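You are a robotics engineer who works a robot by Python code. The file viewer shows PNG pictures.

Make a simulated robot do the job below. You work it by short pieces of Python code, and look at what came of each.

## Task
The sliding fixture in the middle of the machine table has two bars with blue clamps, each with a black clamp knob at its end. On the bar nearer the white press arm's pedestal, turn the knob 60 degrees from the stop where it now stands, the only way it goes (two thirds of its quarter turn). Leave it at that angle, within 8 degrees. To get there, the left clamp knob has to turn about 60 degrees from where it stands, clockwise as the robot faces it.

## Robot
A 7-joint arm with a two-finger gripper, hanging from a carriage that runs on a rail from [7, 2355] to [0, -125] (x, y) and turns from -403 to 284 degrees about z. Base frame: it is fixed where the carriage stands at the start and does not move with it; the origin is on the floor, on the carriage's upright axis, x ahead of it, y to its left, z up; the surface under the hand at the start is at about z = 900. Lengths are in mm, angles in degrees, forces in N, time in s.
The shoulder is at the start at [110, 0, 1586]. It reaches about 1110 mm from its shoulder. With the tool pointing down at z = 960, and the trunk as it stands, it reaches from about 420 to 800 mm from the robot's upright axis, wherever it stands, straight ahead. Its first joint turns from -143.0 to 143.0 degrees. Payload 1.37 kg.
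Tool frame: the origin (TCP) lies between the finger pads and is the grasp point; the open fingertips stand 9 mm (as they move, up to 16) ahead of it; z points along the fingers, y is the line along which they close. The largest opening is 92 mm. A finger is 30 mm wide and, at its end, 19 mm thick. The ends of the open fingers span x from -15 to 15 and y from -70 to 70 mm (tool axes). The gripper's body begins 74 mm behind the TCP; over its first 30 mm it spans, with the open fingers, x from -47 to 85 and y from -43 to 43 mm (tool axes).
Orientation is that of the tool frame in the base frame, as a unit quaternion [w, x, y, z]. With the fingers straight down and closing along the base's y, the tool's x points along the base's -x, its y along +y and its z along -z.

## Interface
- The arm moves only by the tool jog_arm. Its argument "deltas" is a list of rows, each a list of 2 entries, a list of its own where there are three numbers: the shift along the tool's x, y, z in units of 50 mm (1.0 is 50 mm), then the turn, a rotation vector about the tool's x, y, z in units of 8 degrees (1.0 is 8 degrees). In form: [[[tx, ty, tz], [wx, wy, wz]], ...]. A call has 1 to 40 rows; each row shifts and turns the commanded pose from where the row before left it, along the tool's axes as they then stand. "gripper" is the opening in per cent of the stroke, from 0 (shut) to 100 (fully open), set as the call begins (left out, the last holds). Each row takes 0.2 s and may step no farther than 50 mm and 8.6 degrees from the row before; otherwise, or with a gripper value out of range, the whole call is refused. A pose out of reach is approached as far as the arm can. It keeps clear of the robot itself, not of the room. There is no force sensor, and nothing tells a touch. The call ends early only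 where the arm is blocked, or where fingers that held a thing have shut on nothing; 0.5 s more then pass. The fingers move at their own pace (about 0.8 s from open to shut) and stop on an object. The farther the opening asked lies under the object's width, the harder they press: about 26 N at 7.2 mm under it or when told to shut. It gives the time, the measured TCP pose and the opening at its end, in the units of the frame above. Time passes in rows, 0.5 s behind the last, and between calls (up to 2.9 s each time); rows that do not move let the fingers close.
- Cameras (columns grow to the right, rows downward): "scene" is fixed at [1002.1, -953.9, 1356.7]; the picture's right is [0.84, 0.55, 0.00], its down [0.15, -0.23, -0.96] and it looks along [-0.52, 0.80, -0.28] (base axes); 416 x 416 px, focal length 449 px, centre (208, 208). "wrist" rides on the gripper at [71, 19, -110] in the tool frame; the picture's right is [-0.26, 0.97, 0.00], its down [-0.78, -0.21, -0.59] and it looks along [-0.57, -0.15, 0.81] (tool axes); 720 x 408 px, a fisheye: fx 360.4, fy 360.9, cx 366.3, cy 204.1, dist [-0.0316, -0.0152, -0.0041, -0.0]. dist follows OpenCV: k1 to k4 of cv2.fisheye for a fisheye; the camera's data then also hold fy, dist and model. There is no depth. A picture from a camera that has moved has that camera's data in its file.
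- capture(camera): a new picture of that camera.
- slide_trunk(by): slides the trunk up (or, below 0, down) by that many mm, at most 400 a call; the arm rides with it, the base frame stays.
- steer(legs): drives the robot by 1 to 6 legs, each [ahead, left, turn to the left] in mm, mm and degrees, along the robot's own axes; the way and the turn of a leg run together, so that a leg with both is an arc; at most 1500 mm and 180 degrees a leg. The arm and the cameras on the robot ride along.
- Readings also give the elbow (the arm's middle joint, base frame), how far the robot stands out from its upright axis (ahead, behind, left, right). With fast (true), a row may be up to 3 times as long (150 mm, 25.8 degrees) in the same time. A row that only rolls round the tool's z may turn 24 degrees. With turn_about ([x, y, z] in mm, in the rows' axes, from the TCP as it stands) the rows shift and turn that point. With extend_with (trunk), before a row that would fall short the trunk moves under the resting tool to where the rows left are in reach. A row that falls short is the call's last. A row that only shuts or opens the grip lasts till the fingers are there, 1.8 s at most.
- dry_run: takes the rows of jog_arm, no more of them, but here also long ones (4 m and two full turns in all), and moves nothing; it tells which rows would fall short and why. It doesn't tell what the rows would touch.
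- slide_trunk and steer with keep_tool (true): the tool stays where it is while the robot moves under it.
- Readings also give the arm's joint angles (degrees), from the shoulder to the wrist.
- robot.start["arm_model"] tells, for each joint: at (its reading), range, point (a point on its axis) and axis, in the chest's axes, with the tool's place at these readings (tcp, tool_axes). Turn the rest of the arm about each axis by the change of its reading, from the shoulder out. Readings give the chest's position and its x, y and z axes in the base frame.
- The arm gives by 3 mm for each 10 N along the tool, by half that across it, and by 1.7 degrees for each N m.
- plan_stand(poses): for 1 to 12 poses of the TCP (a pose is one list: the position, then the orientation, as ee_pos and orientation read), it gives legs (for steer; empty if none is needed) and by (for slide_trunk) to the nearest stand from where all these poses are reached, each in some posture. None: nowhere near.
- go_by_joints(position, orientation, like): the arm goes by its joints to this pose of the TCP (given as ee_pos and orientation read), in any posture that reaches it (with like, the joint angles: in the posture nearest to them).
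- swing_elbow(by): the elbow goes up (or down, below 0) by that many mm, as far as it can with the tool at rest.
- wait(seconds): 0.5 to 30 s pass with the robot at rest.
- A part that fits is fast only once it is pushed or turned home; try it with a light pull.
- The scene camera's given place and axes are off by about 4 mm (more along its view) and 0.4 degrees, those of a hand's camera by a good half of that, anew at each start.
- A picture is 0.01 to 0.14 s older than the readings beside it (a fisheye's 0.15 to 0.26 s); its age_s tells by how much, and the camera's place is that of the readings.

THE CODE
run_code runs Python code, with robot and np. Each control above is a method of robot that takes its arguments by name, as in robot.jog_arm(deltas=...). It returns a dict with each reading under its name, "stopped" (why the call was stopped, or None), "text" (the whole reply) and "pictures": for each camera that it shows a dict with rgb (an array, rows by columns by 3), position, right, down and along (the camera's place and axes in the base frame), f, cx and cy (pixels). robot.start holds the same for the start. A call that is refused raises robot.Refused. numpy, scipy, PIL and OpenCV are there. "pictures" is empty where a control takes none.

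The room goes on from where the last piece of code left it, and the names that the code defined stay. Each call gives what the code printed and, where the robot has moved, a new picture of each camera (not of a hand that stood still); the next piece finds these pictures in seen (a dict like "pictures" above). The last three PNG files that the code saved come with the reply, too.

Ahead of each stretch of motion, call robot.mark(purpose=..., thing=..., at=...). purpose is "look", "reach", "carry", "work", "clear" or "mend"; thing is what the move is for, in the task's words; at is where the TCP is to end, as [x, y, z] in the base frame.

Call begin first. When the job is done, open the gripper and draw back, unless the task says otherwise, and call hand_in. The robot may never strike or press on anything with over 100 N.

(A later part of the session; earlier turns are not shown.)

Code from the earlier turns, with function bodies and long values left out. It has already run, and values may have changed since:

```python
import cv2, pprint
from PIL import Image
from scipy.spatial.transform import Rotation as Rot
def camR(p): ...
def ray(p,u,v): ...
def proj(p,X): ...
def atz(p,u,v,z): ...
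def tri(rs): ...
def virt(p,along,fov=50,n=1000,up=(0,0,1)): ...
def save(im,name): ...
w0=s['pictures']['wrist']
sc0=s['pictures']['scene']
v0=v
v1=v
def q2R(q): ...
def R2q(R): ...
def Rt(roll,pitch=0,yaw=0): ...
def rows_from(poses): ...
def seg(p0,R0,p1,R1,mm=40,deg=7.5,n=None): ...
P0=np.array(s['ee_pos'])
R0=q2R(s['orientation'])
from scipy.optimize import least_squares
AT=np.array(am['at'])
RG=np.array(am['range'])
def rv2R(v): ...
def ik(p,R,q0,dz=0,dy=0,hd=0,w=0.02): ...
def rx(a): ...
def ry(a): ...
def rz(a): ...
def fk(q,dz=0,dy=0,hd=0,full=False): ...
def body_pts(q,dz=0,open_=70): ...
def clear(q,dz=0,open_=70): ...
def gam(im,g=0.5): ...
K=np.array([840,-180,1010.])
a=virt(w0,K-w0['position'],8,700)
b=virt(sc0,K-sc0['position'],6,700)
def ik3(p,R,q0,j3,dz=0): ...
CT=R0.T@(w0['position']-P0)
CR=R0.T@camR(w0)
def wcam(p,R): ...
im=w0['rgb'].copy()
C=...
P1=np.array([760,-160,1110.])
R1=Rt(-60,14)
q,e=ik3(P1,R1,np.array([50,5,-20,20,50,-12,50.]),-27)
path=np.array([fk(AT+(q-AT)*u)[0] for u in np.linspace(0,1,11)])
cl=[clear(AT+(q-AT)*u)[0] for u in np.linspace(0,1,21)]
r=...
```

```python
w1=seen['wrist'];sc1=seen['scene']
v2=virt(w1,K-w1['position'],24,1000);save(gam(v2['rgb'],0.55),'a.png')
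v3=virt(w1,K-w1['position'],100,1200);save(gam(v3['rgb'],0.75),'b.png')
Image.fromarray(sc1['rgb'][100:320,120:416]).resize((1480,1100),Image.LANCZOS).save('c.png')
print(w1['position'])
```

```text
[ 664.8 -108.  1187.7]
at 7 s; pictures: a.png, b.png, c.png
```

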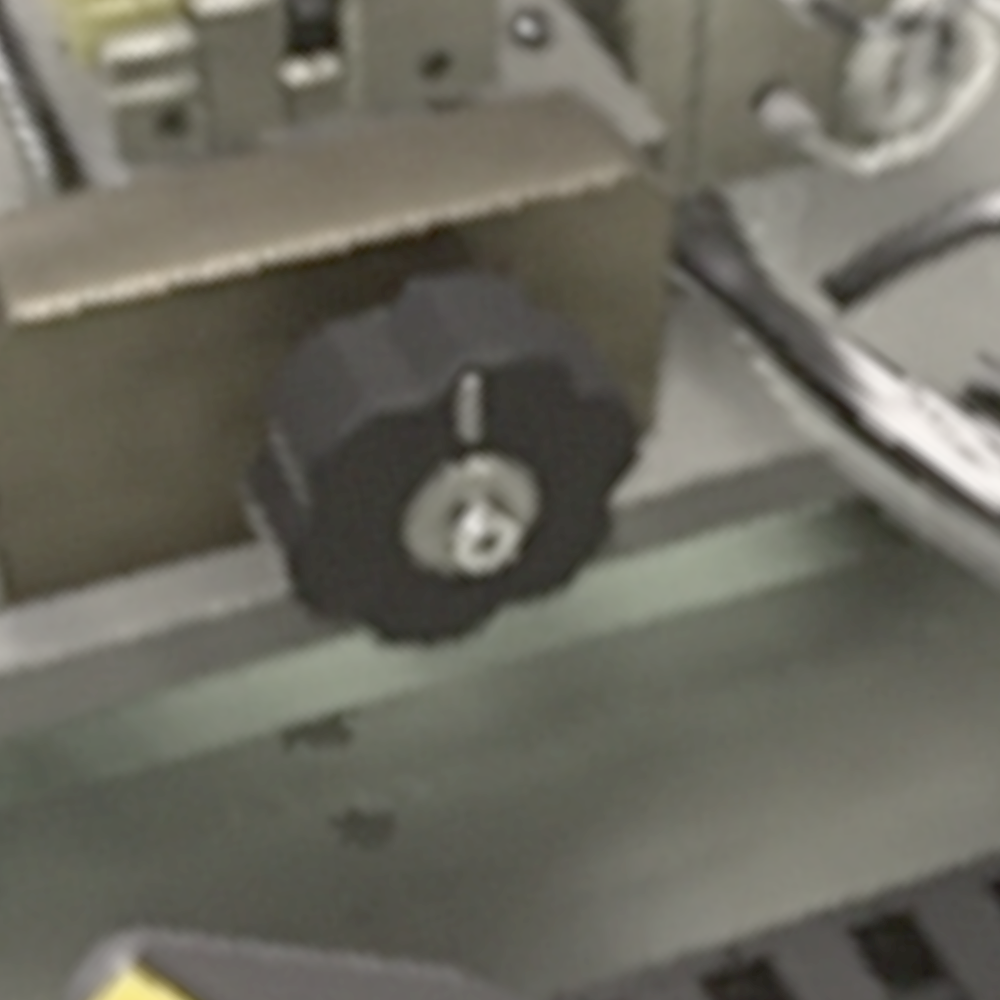

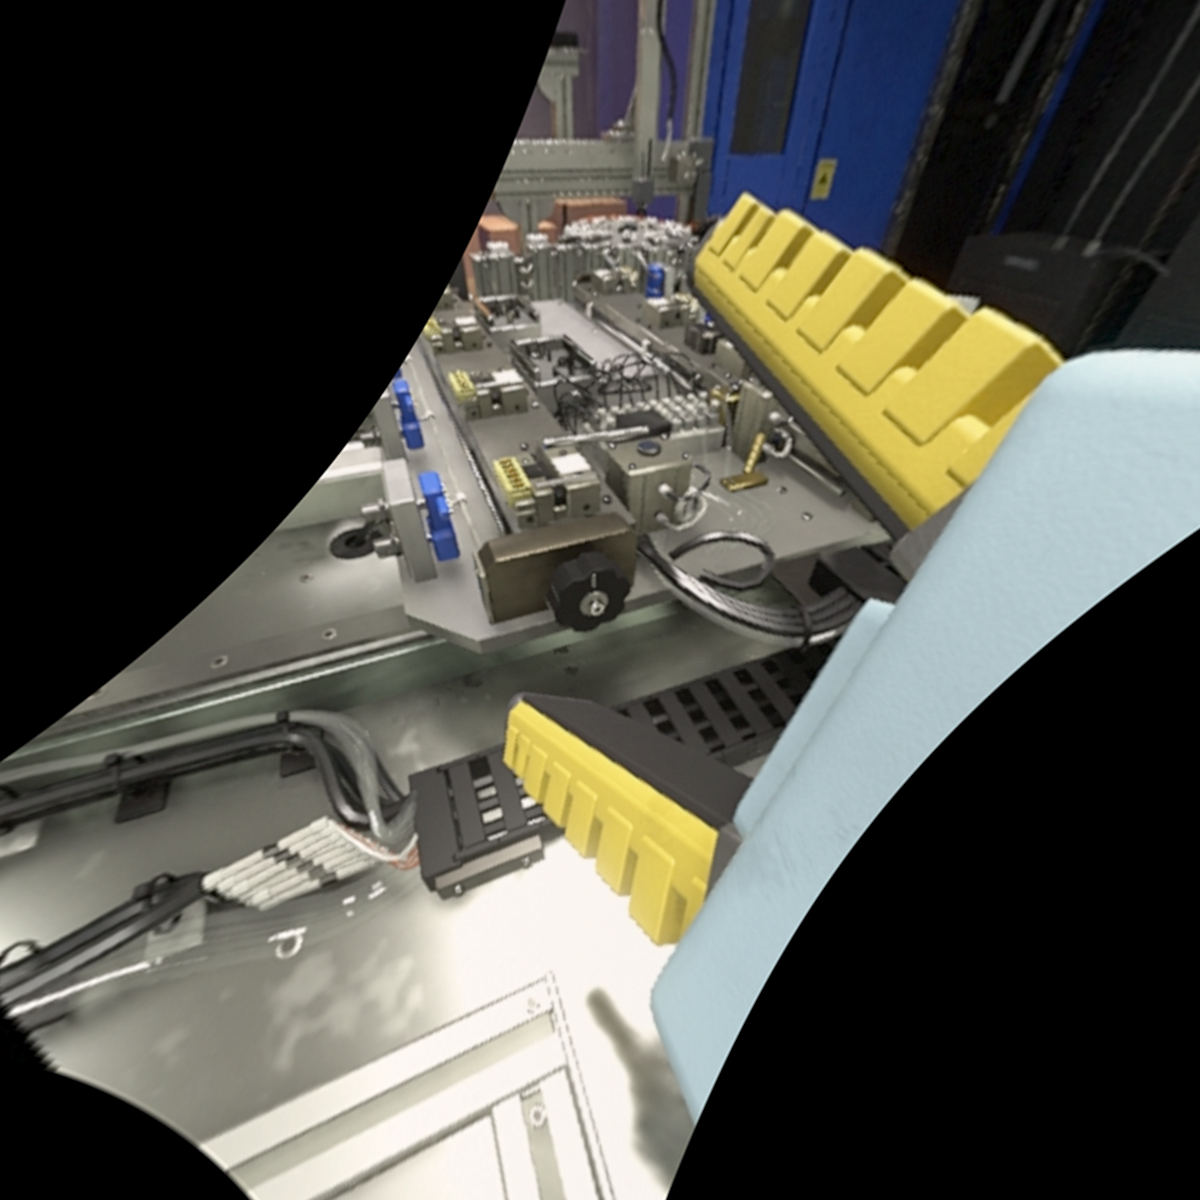

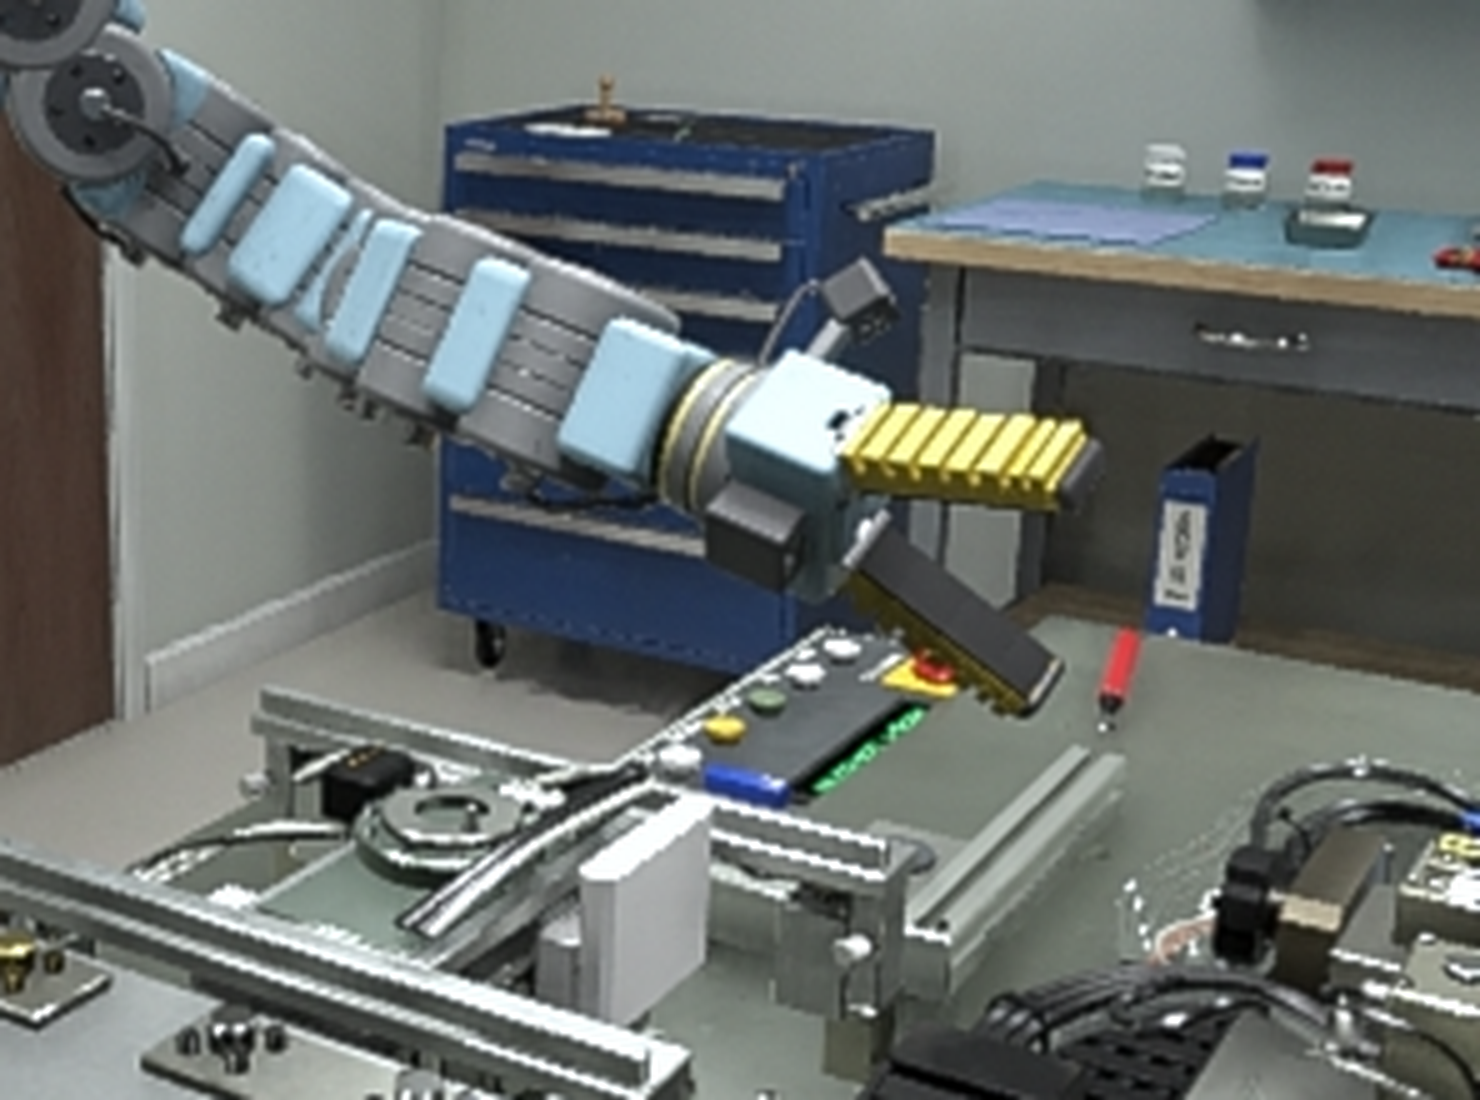

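```python
r0=ray(a,316,316);r1=ray(v2,472,514);rs=ray(b,1003-700,373)
print(tri([r0,r1]),tri([r1,rs]),tri([r0,r1,rs]))
print('mark',tri([ray(a,319,203),ray(v2,471,407)]))
def ortho(p,c,half=35,n=700,ex=(0,-1,0),ey=(0,0,-1)):
    u,v=np.meshgrid(np.linspace(-half,half,n),np.linspace(-half,half,n))
    Xs=np.array(c)+u[...,None]*np.array(ex)+v[...,None]*np.array(ey)
    m=proj(p,Xs).astype(np.float32)
    return cv2.remap(p['rgb'],m[...,0],m[...,1],cv2.INTER_CUBIC)
F=tri([r0,r1])[0]
def atx(r,x): o,d=r;return o+d*(x-o[0])/d[0]
F1=atx(r1,F[0]);print(F1)
im=gam(ortho(w1,F1,30,900),0.55)
for R_ in (20,22): cv2.circle(im,(450,450),R_*15,(255,0,0),1)
save(im,'a.png')
# edge direction of the brown block and the plate
for pts,z in [([(15,312),(620,172)],1032),([(0,675),(900,445)],985)]:
    A,B=[atz(v2,*p,z) for p in pts];print(A,B,np.degrees(np.arctan2(B[0]-A[0],A[1]-B[1])))
save(gam(ortho(w1,(900,-180,1032),250,1000,(0,-1,0),(-1,0,0)),0.7),'b.png')
```

```text
(array([ 837.3, -175.7, 1013.5]), [1.2308502246314303, 1.230850224631187]) (array([ 836.3, -177.8, 1008. ]), [3.7409586283696634, 3.7409586283699463]) (array([ 836.4, -177.3, 1010.7]), [4.231172695734632, 2.142717709235791, 5.887300642245627])
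mark (array([ 837.6, -175.8, 1028.9]), [1.5056027909252687, 1.505602790925415])
[ 837.3 -175.6 1011.8]
[ 864.7 -134.7 1032. ] [ 863.5 -204.4 1032. ] -0.9614049626044463
[ 859.2 -124.8  985. ] [ 854.6 -241.9  985. ] -2.2536471669965104
at 7 s; pictures: a.png, b.png
```

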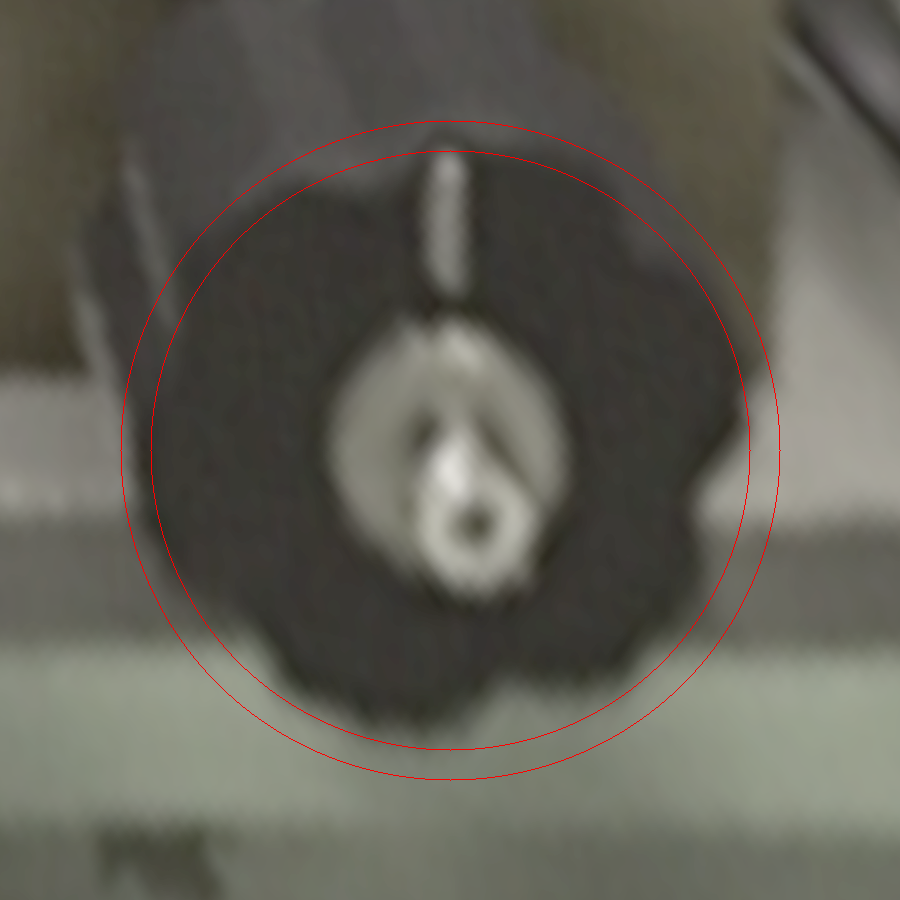

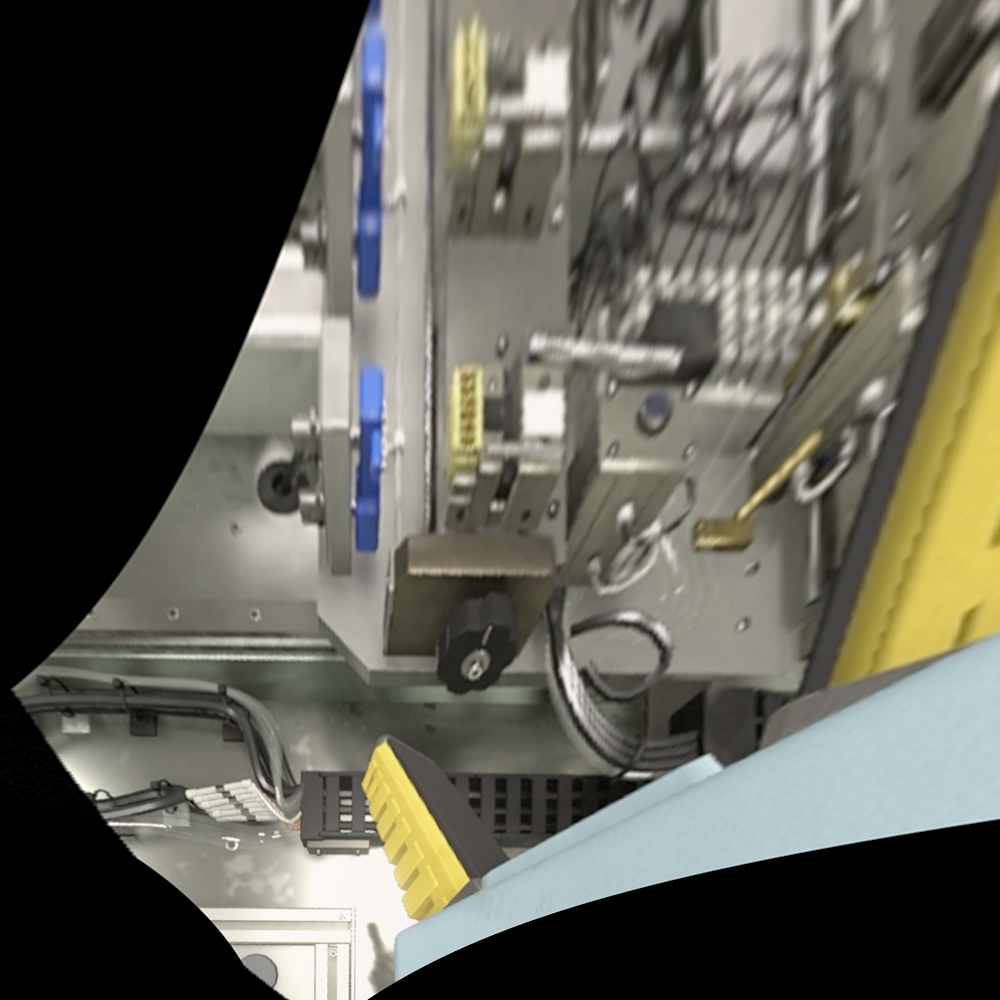

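```python
print('plate corner',tri([ray(v3,482,641),ray(v0,415,527)]))
print('plate corner2',tri([ray(v3,407,615),ray(v0,285,490)]))
print('block top front right',tri([ray(v2,628,168),ray(v0,688,378)]), tri([ray(v2,628,168),ray(v1,553,492)]))
print('block top front left',tri([ray(v2,12,312),ray(v0,388,292)]))
# hose: epipolar marks in the scene picture
im=v1['rgb'].copy();im2=v0['rgb'].copy()
for uv,col in [((648,552),(255,0,0)),((685,588),(0,255,0)),((740,618),(0,255,255))]:
    for z in (980,1000,1020):
        Xh=atz(v3,*uv,z);print(uv,Xh)
        for vv,ii in ((v1,im),(v0,im2)):
            pp=tuple(int(x) for x in proj(vv,Xh));cv2.circle(ii,pp,4,col,-1);cv2.putText(ii,str(z),pp,0,0.5,col,1)
save(im,'a.png');save(im2,'b.png')
```

```text
plate corner (array([ 882.5, -122.2,  969.7]), [6.908332368389665, 6.908332368389459])
plate corner2 (array([904.1, -80.6, 969.6]), [5.750338492637212, 5.750338492637191])
block top front right (array([ 863.4, -205.3, 1033.6]), [0.9473287393457418, 0.9473287393453308]) (array([ 863.1, -207.4, 1029.2]), [3.0212623130398195, 3.02126231303989])
block top front left (array([ 865.7, -134.7, 1032.9]), [1.2907323136429245, 1.290732313642725])
(648, 552) [ 900.9 -239.9  980. ]
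(648, 552) [ 878.2 -227.2 1000. ]
(648, 552) [ 855.4 -214.5 1020. ]
(685, 588) [ 859.6 -244.9  980. ]
(685, 588) [ 840.9 -231.7 1000. ]
(685, 588) [ 822.1 -218.6 1020. ]
(740, 618) [ 824.5 -261.6  980. ]
(740, 618) [ 809.2 -246.8 1000. ]
(740, 618) [ 793.8 -232.  1020. ]
at 7 s; pictures: a.png, b.png
```

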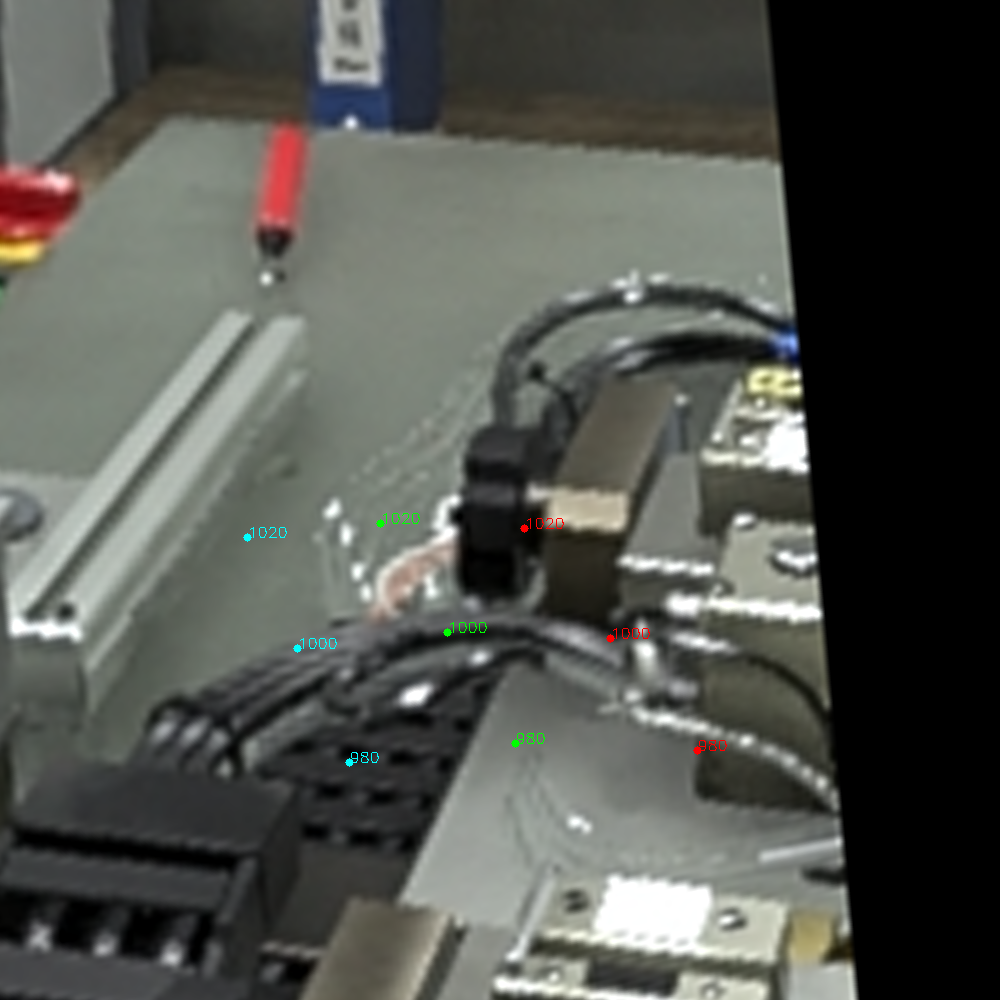

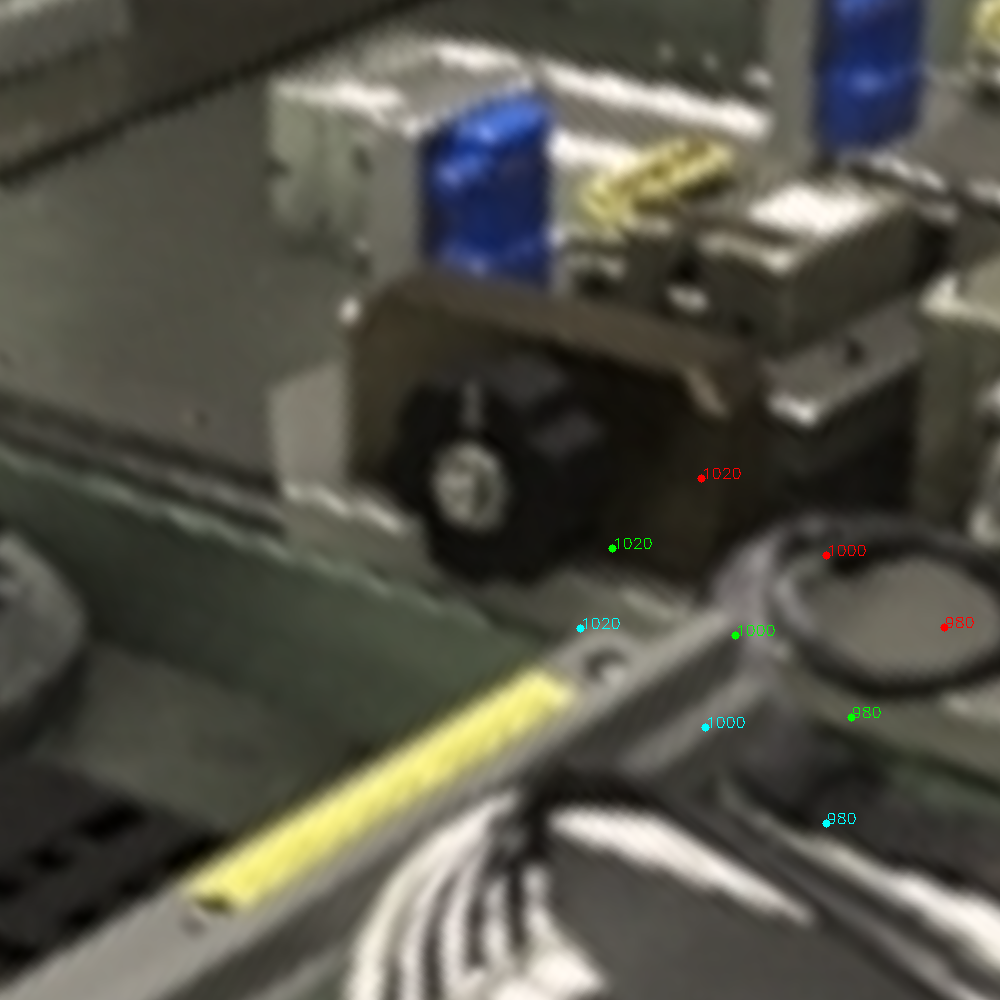

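```python
YAW=-0.4
Pc=np.array(r['ee_pos']);Rc=q2R(r['orientation'])
P2=np.array([800,-175.4,1012.]);R2=Rt(-104,0,YAW)
ctrl=np.array([768,-172,1014.]);n=10
rv=Rot.from_matrix(Rc.T@R2).as_rotvec()
poses=[(Pc,Rc)]
for i in range(1,n+1):
    u=i/n;u=0.5*u+0.5*(3*u*u-2*u**3)
    poses.append(((1-u)**2*Pc+2*u*(1-u)*ctrl+u*u*P2,Rc@Rot.from_rotvec(rv*u).as_matrix()))
G=np.array([840,-175.7,1012.])
d=robot.dry_run(deltas=rows_from(poses+[(G,R2),(G,Rt(-40,0,YAW)),(G-[70,0,0],Rt(-40,0,YAW))]));print(d['text'])
if 'every row' in d['text']:
    robot.mark(purpose='reach',thing='left clamp knob',at=P2.tolist())
    r=robot.jog_arm(deltas=rows_from(poses),gripper=62);print(r['text'])
```

```text
every row is in reach
time_s: 9.2
ee_pos: [801.0, -177.9, 1016.0]
orientation: [0.56, 0.438, 0.554, 0.435]
grip_width: 57.6
joint angles: [44.9, 6.0, -12.4, 14.3, 85.7, -11.0, -37.0]
elbow: [349.2, -74.0, 1058.0]
joints allow a turn about the tool's z of: [220.0, -130.0]
trunk travel left (down, up): [-418.0, 163.0]
robot x, y, heading: [2.5, 0.0, 0.1]
stands out: [816.0, 140.0, 109.0, 238.0]
chest position: [0.8, -0.6, 1500.2]
chest axes: [[1.0, 0.0, 0.0], [0.0, 1.0, 0.0], [0.0, 0.0, 1.0]]
at 9 s; pictures: scene, wrist
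```

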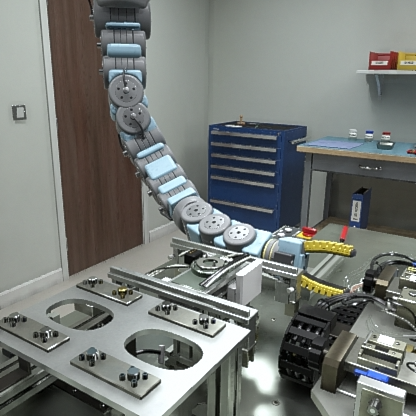

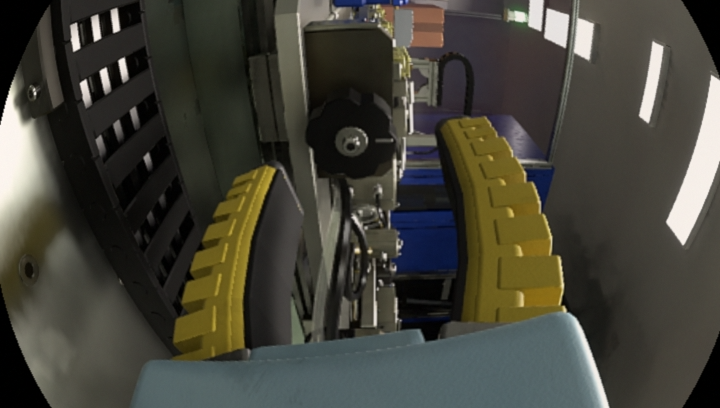

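```python
c=robot.capture(camera='wrist');print(c['text']);w2=c['pictures']['wrist'];sc2=seen['scene']
def tool_of(w):
    R=camR(w)@CR.T;U,_,Vt=np.linalg.svd(R);R=U@Vt
    return w['position']-R@CT,R
def ang(R):
    z=R[:,2];yaw=np.degrees(np.arctan2(z[1],z[0]));pit=-np.degrees(np.arcsin(z[2]))
    return np.array([Rot.from_matrix(Rt(0,pit,yaw).T@R).as_rotvec(degrees=True)[2],pit,yaw])
for w in (w1,seen['wrist'],w2):
    p,R=tool_of(w);print(p,ang(R))
print(ang(Rc))
v4=virt(w2,F1-w2['position'],26,1000);save(gam(v4['rgb'],0.5),'a.png')
im=gam(ortho(w2,F1,30,900),0.5);cv2.circle(im,(450,450),300,(255,0,0),1);cv2.drawMarker(im,(450,450),(255,0,0));save(im,'b.png')
Image.fromarray(sc2['rgb'][200:340,236:416]).resize((1440,1120),Image.LANCZOS).save('c.png')
```

```text
taken
[ 759.5 -158.6 1109.8] [-59.8  14.2   0. ]
[ 800.8 -176.3 1015.1] [-103.9    0.    -0.5]
[ 800.8 -176.3 1015.1] [-103.9    0.    -0.5]
[-59.8  14.1  -0.1]
at 9 s; pictures: a.png, b.png, c.png
```

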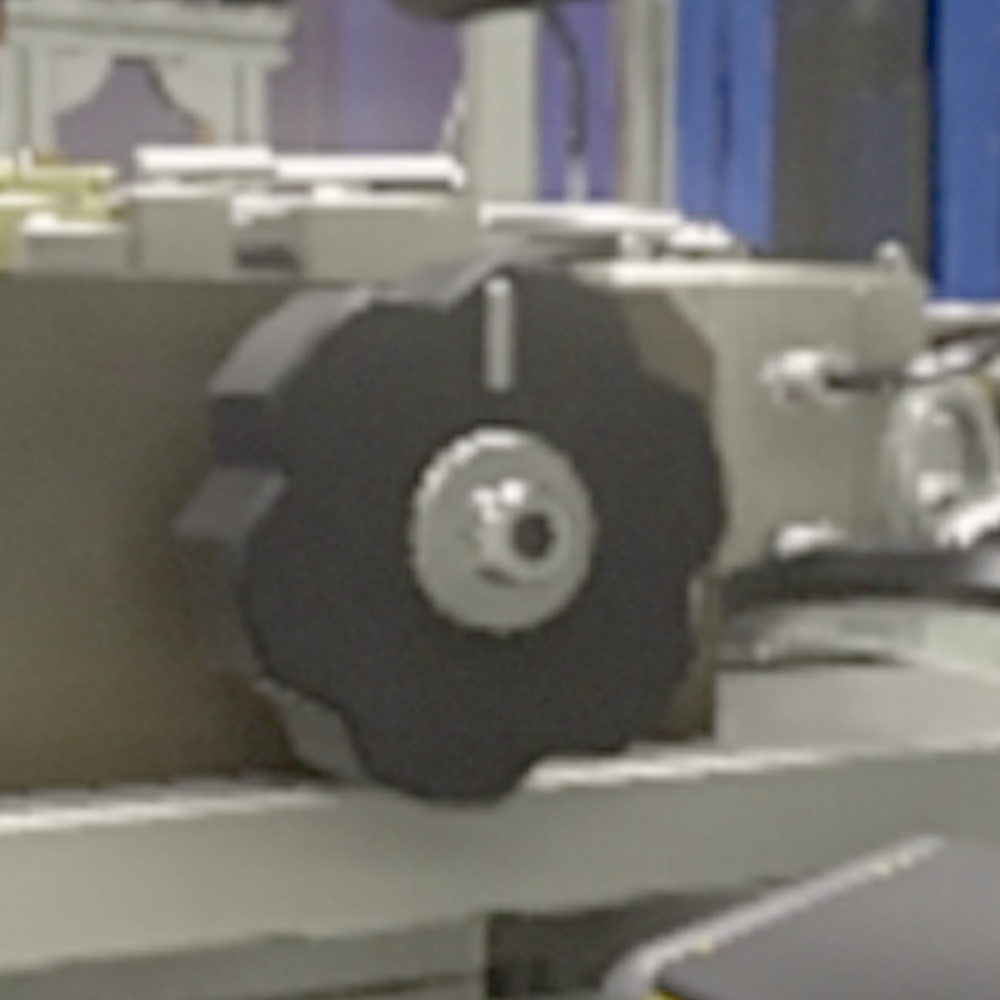

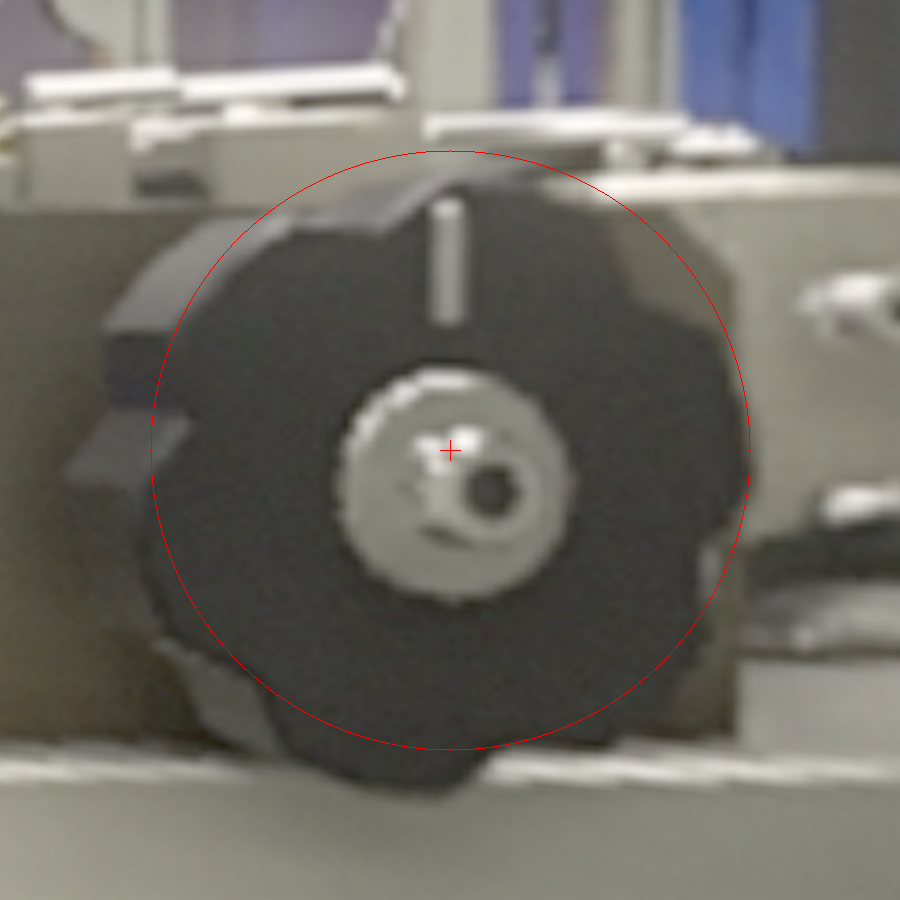

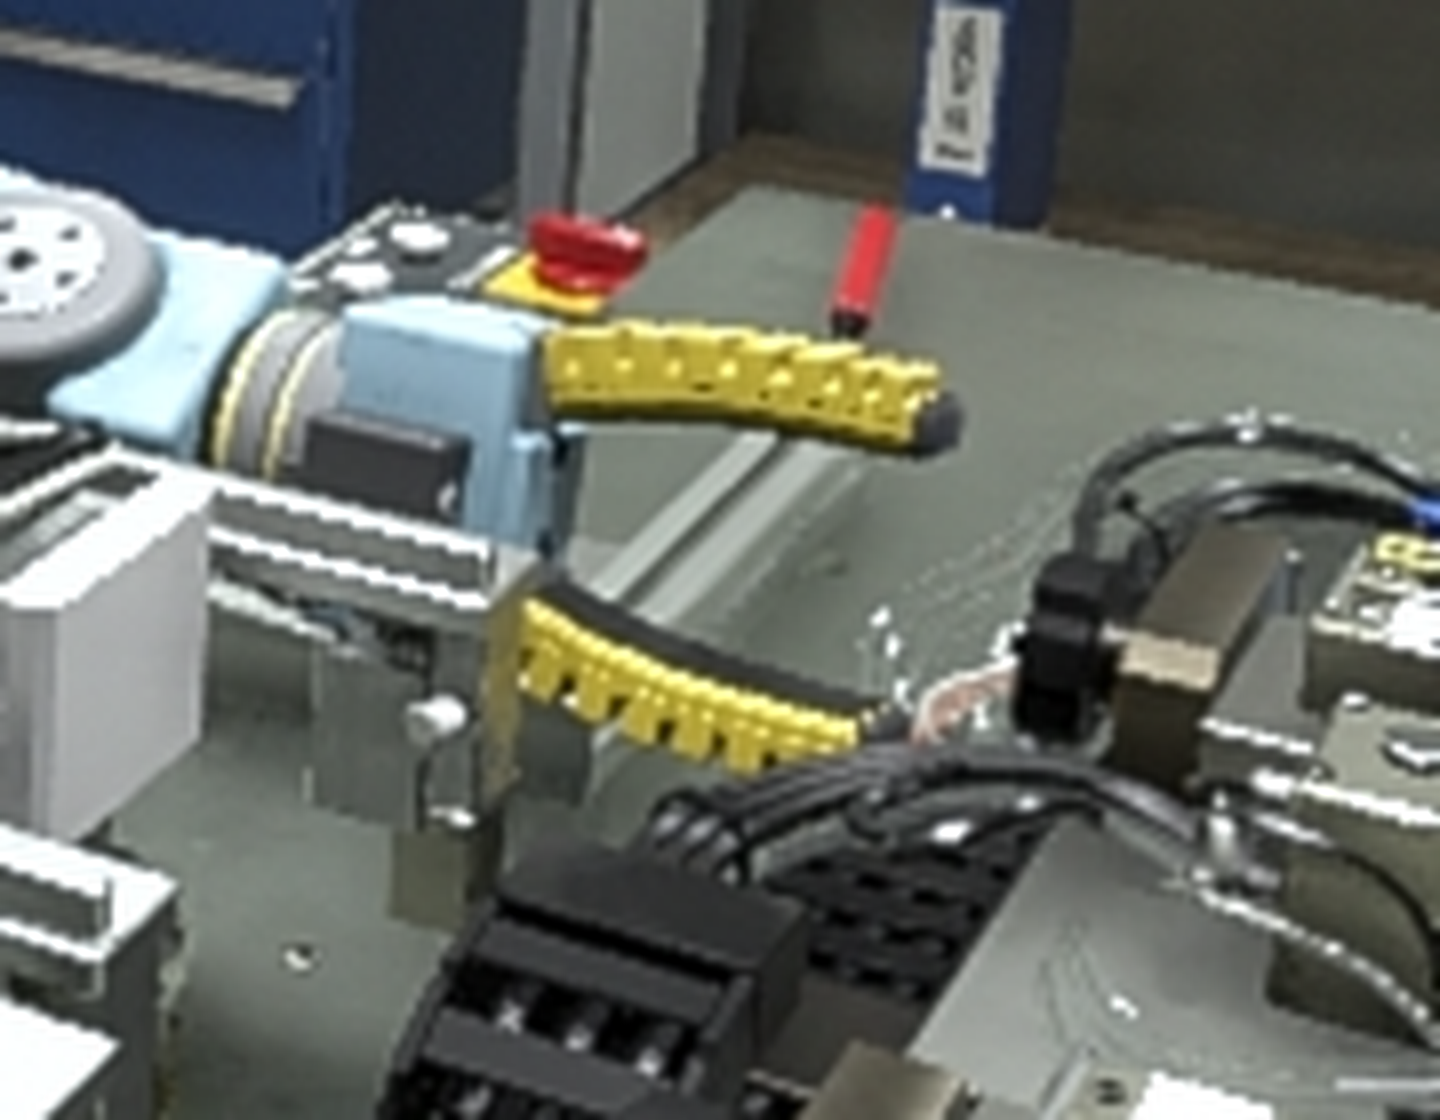

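```python
def oray(p,c,half,n,u,v):
    Xs=np.array(c)+np.array([0,-1,0])*(u/(n-1)*2-1)*half+np.array([0,0,-1])*(v/(n-1)*2-1)*half
    d=Xs-p['position'];return np.array(p['position']),d/np.linalg.norm(d)
for nm,u1,u2 in [('screw',(475,525),(491,490)),('washer',(449,451),(457,487)),('mark low',(448,293),(449,324)),('mark top',(447,148),(449,200)),('v105',(697,505),(700,548)),('v165',(500,682),(510,745)),('v225',(250,622),(262,680))]:
    print(nm,tri([oray(w1,F1,30,900,*u1),oray(w2,F1,30,900,*u2)]))
print(CT)
p2,R2m=tool_of(w2)
# fingers in the tool plane x=+15
im=gam(ortho(w2,p2+R2m@np.array([15,0,-20]),60,1200,R2m[:,1],-R2m[:,2]),0.6)
for k in range(-60,61,10):
    cv2.line(im,(600+k*10,0),(600+k*10,1200),(255,0,0) if k==0 else (0,160,160),1);cv2.line(im,(0,400+k*10),(1200,400+k*10),(255,0,0) if k==0 else (0,160,160),1)
save(im,'a.png')
# plate front top edge
for z in (985,988,991): print(z,atz(v2,200,622,z))
for x in (852,856,860): print(x,atx(ray(v4,50,825),x))
```

```text
screw (array([ 834.7, -176.6, 1009.3]), [0.35067558890481537, 0.3506755889046878])
washer (array([ 839.5, -176.8, 1009.3]), [0.3583393152727459, 0.3583393152726658])
mark low (array([ 839.3, -176.4, 1020.3]), [0.13049960739272043, 0.13049960739277985])
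mark top (array([ 840.7, -177. , 1028.8]), [0.22960846773245436, 0.22960846773259838])
v105 (array([ 840.1, -193.7, 1005.1]), [0.24198983463105042, 0.2419898346307829])
v165 (array([ 841.3, -181.2,  991.5]), [0.5151540327666495, 0.5151540327668181])
v225 (array([ 841., -164.,  996.]), [0.5511503739372979, 0.5511503739372512])
[  70.1   19.8 -110.8]
985 [ 858.6 -148.9  985. ]
988 [ 855.7 -148.3  988. ]
991 [ 852.8 -147.7  991. ]
852 [ 852.  -144.8  987.2]
856 [ 856.  -145.8  986.4]
860 [ 860.  -146.9  985.7]
at 9 s; pictures: a.png
```

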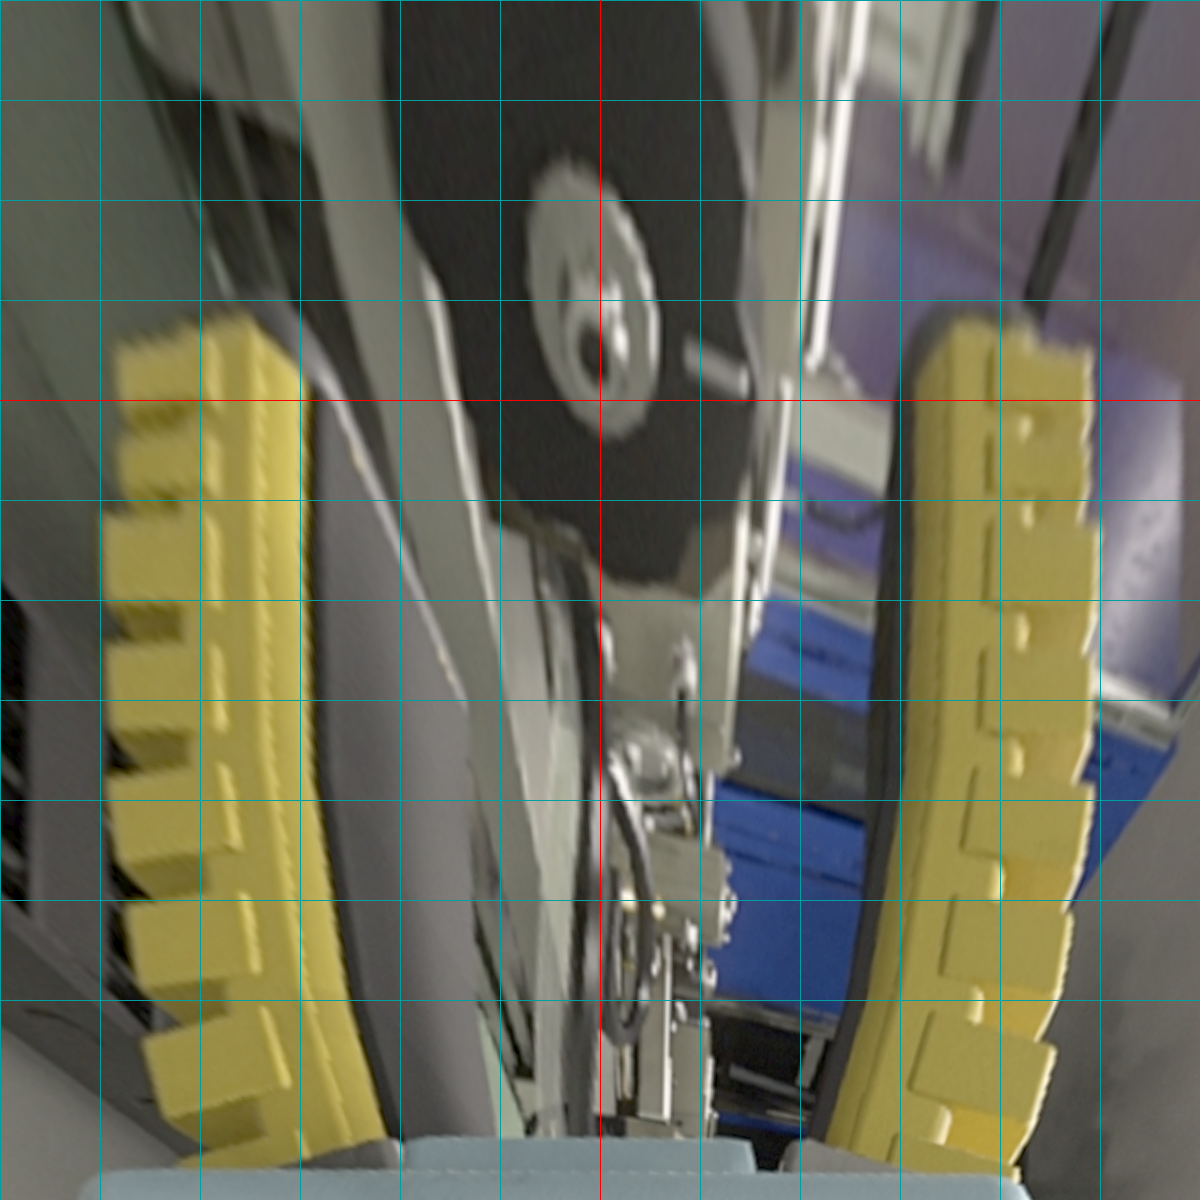

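```python
Rcmd=Rt(-104,0,YAW);Rg=Rt(-105,0,YAW)
offs=[(0,0,0),(8,0,-3.5),(18,0.1,-6.5),(28,0.1,-7.3),(35,0.1,-7.3),(39,0.1,-7.3),(40.5,0.1,-7.3)]
poses=[(np.array(o,float),Rcmd if i==0 else Rg) for i,o in enumerate(offs)]
robot.mark(purpose='reach',thing='left clamp knob',at=[841.3,-177,1008.6])
r=robot.jog_arm(deltas=rows_from(poses));print(r['text'])
```

```text
time_s: 10.6
ee_pos: [843.5, -177.8, 1008.1]
orientation: [0.564, 0.429, 0.56, 0.429]
grip_width: 57.6
joint angles: [49.4, 9.4, -14.7, 8.7, 102.4, -10.5, -59.7]
elbow: [391.4, -100.5, 1077.8]
joints allow a turn about the tool's z of: [280.0, -110.0]
trunk travel left (down, up): [-418.0, 163.0]
robot x, y, heading: [2.5, 0.0, 0.1]
stands out: [859.0, 140.0, 109.0, 241.0]
chest position: [0.9, -0.7, 1500.2]
chest axes: [[1.0, 0.0, 0.0001], [0.0, 1.0, -0.0001], [-0.0001, 0.0001, 1.0]]
at 11 s; pictures: scene, wrist
```

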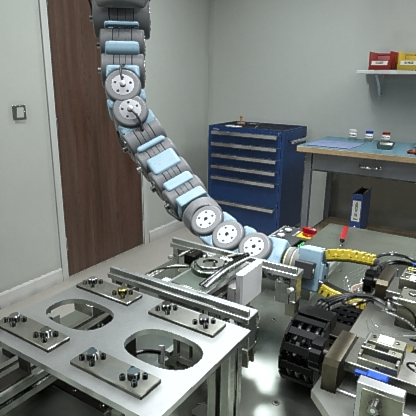

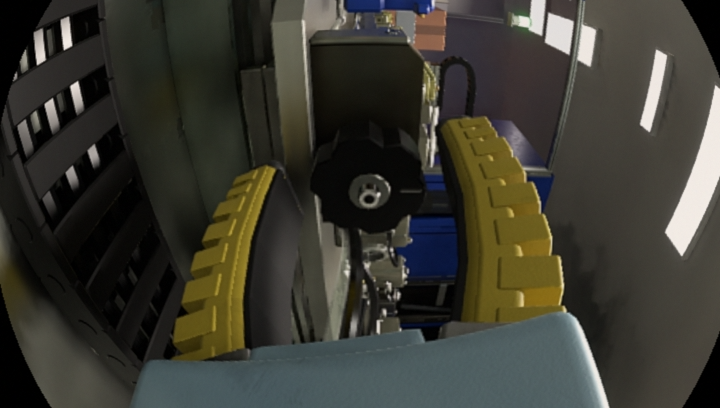

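```python
w3=seen['wrist'];sc3=seen['scene'];p3,R3=tool_of(w3);print(p3,ang(R3))
F2=np.array([840.7,-177,1008.6])
im=gam(ortho(w3,F2,30,900),0.5);cv2.circle(im,(450,450),312,(255,0,0),1);cv2.drawMarker(im,(450,450),(255,0,0));save(im,'a.png')
im=cv2.resize(gam(w3['rgb'],0.6)[80:300,220:520],None,fx=4,fy=4,interpolation=cv2.INTER_CUBIC)
for l in [(0,0,0),(0,-29,0),(0,29,0),(15,-29,0),(-15,-29,0)]:
    uv=(proj(w3,p3+R3@np.array(l,float))-[220,80]+.5)*4;cv2.drawMarker(im,tuple(int(x) for x in uv),(255,0,0))
save(im,'b.png')
Image.fromarray(gam(sc3['rgb'],0.7)[230:320,310:416]).resize((1272,1080),Image.LANCZOS).save('c.png')
```

```text
[ 842.5 -176.5 1006.2] [-105.2   -0.    -0.3]
at 11 s; pictures: a.png, b.png, c.png
```

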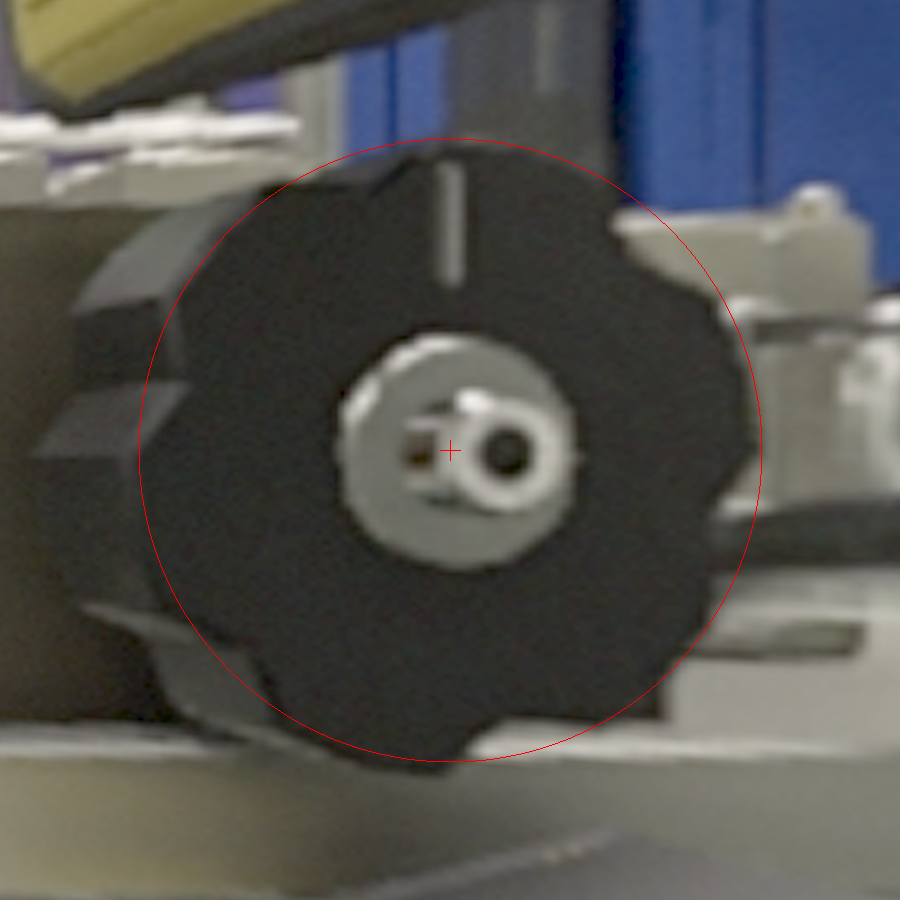

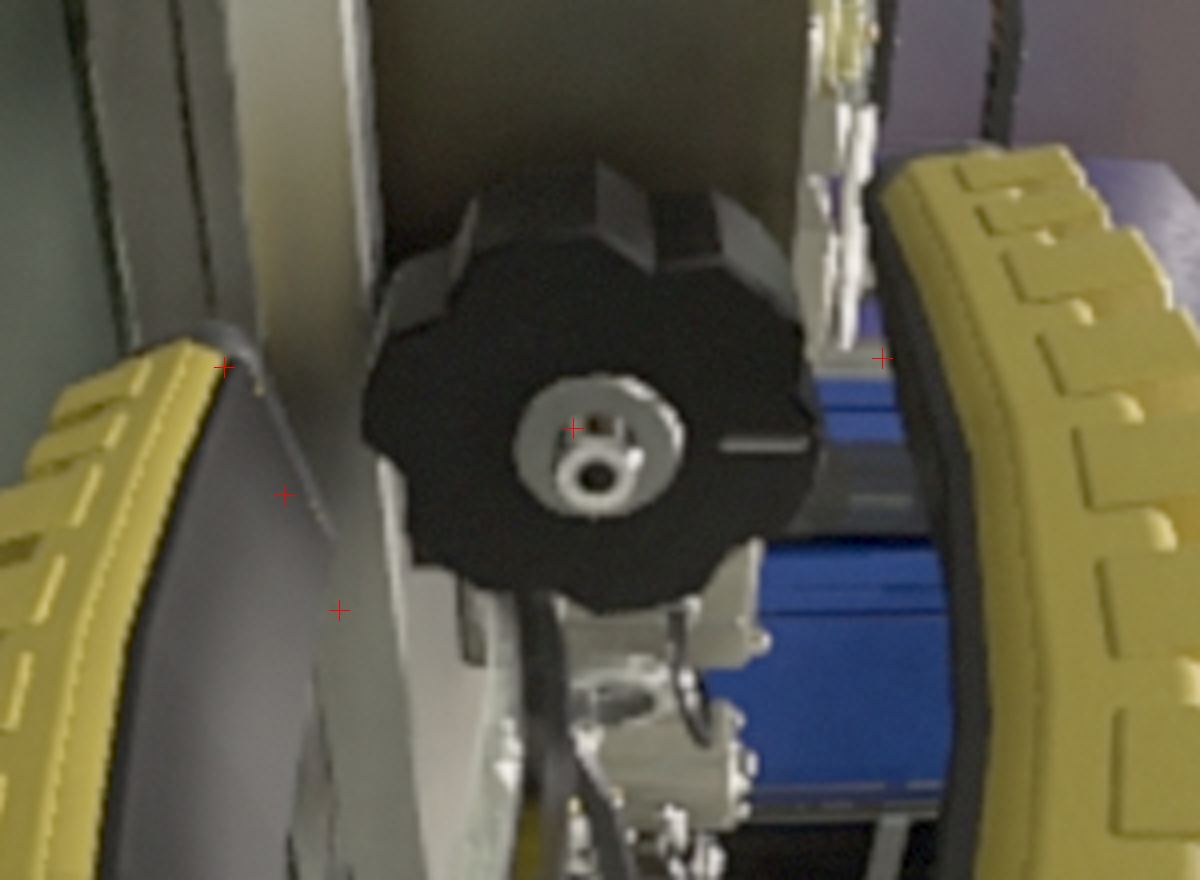

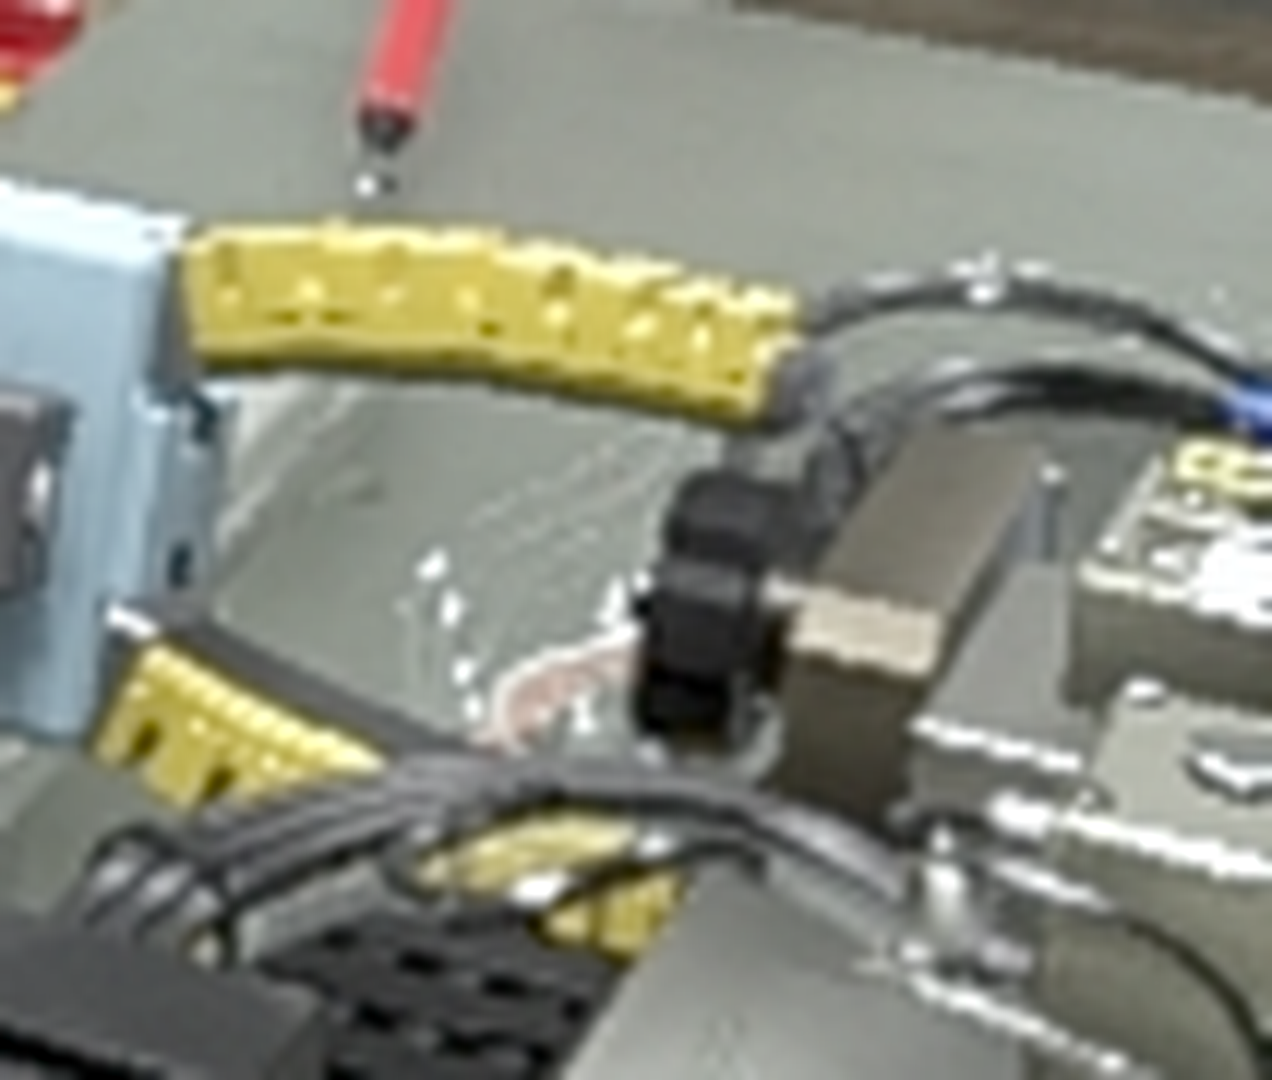

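```python
robot.mark(purpose='reach',thing='left clamp knob',at=[842,-177,1008.6])
z0=[[0,0,0],[0,0,0]]
r=robot.jog_arm(deltas=rows_from([(np.zeros(3),Rg),(np.array([0,0,1.3]),Rg)])+[z0],gripper=28);print(r['text'])
c=robot.capture(camera='wrist');w4=c['pictures']['wrist'];p4,R4=tool_of(w4);print(p4,ang(R4))
im=gam(ortho(w4,F2,30,900),0.5);cv2.circle(im,(450,450),312,(255,0,0),1);cv2.drawMarker(im,(450,450),(255,0,0));save(im,'a.png')
```

```text
time_s: 11.2
ee_pos: [840.1, -176.6, 1009.6]
orientation: [0.564, 0.43, 0.56, 0.428]
grip_width: 35.1
joint angles: [49.3, 9.2, -14.7, 9.0, 100.9, -10.4, -58.2]
elbow: [387.6, -99.3, 1079.1]
joints allow a turn about the tool's z of: [280.0, -110.0]
trunk travel left (down, up): [-418.0, 163.0]
robot x, y, heading: [2.5, 0.0, 0.1]
stands out: [858.0, 140.0, 109.0, 241.0]
chest position: [0.6, -0.6, 1500.3]
chest axes: [[1.0, 0.0, -0.0002], [0.0, 1.0, 0.0], [0.0002, 0.0, 1.0]]
[ 840.6 -175.1 1008.9] [-105.2   -0.1   -0.3]
at 11 s; pictures: scene, wrist, a.png
```

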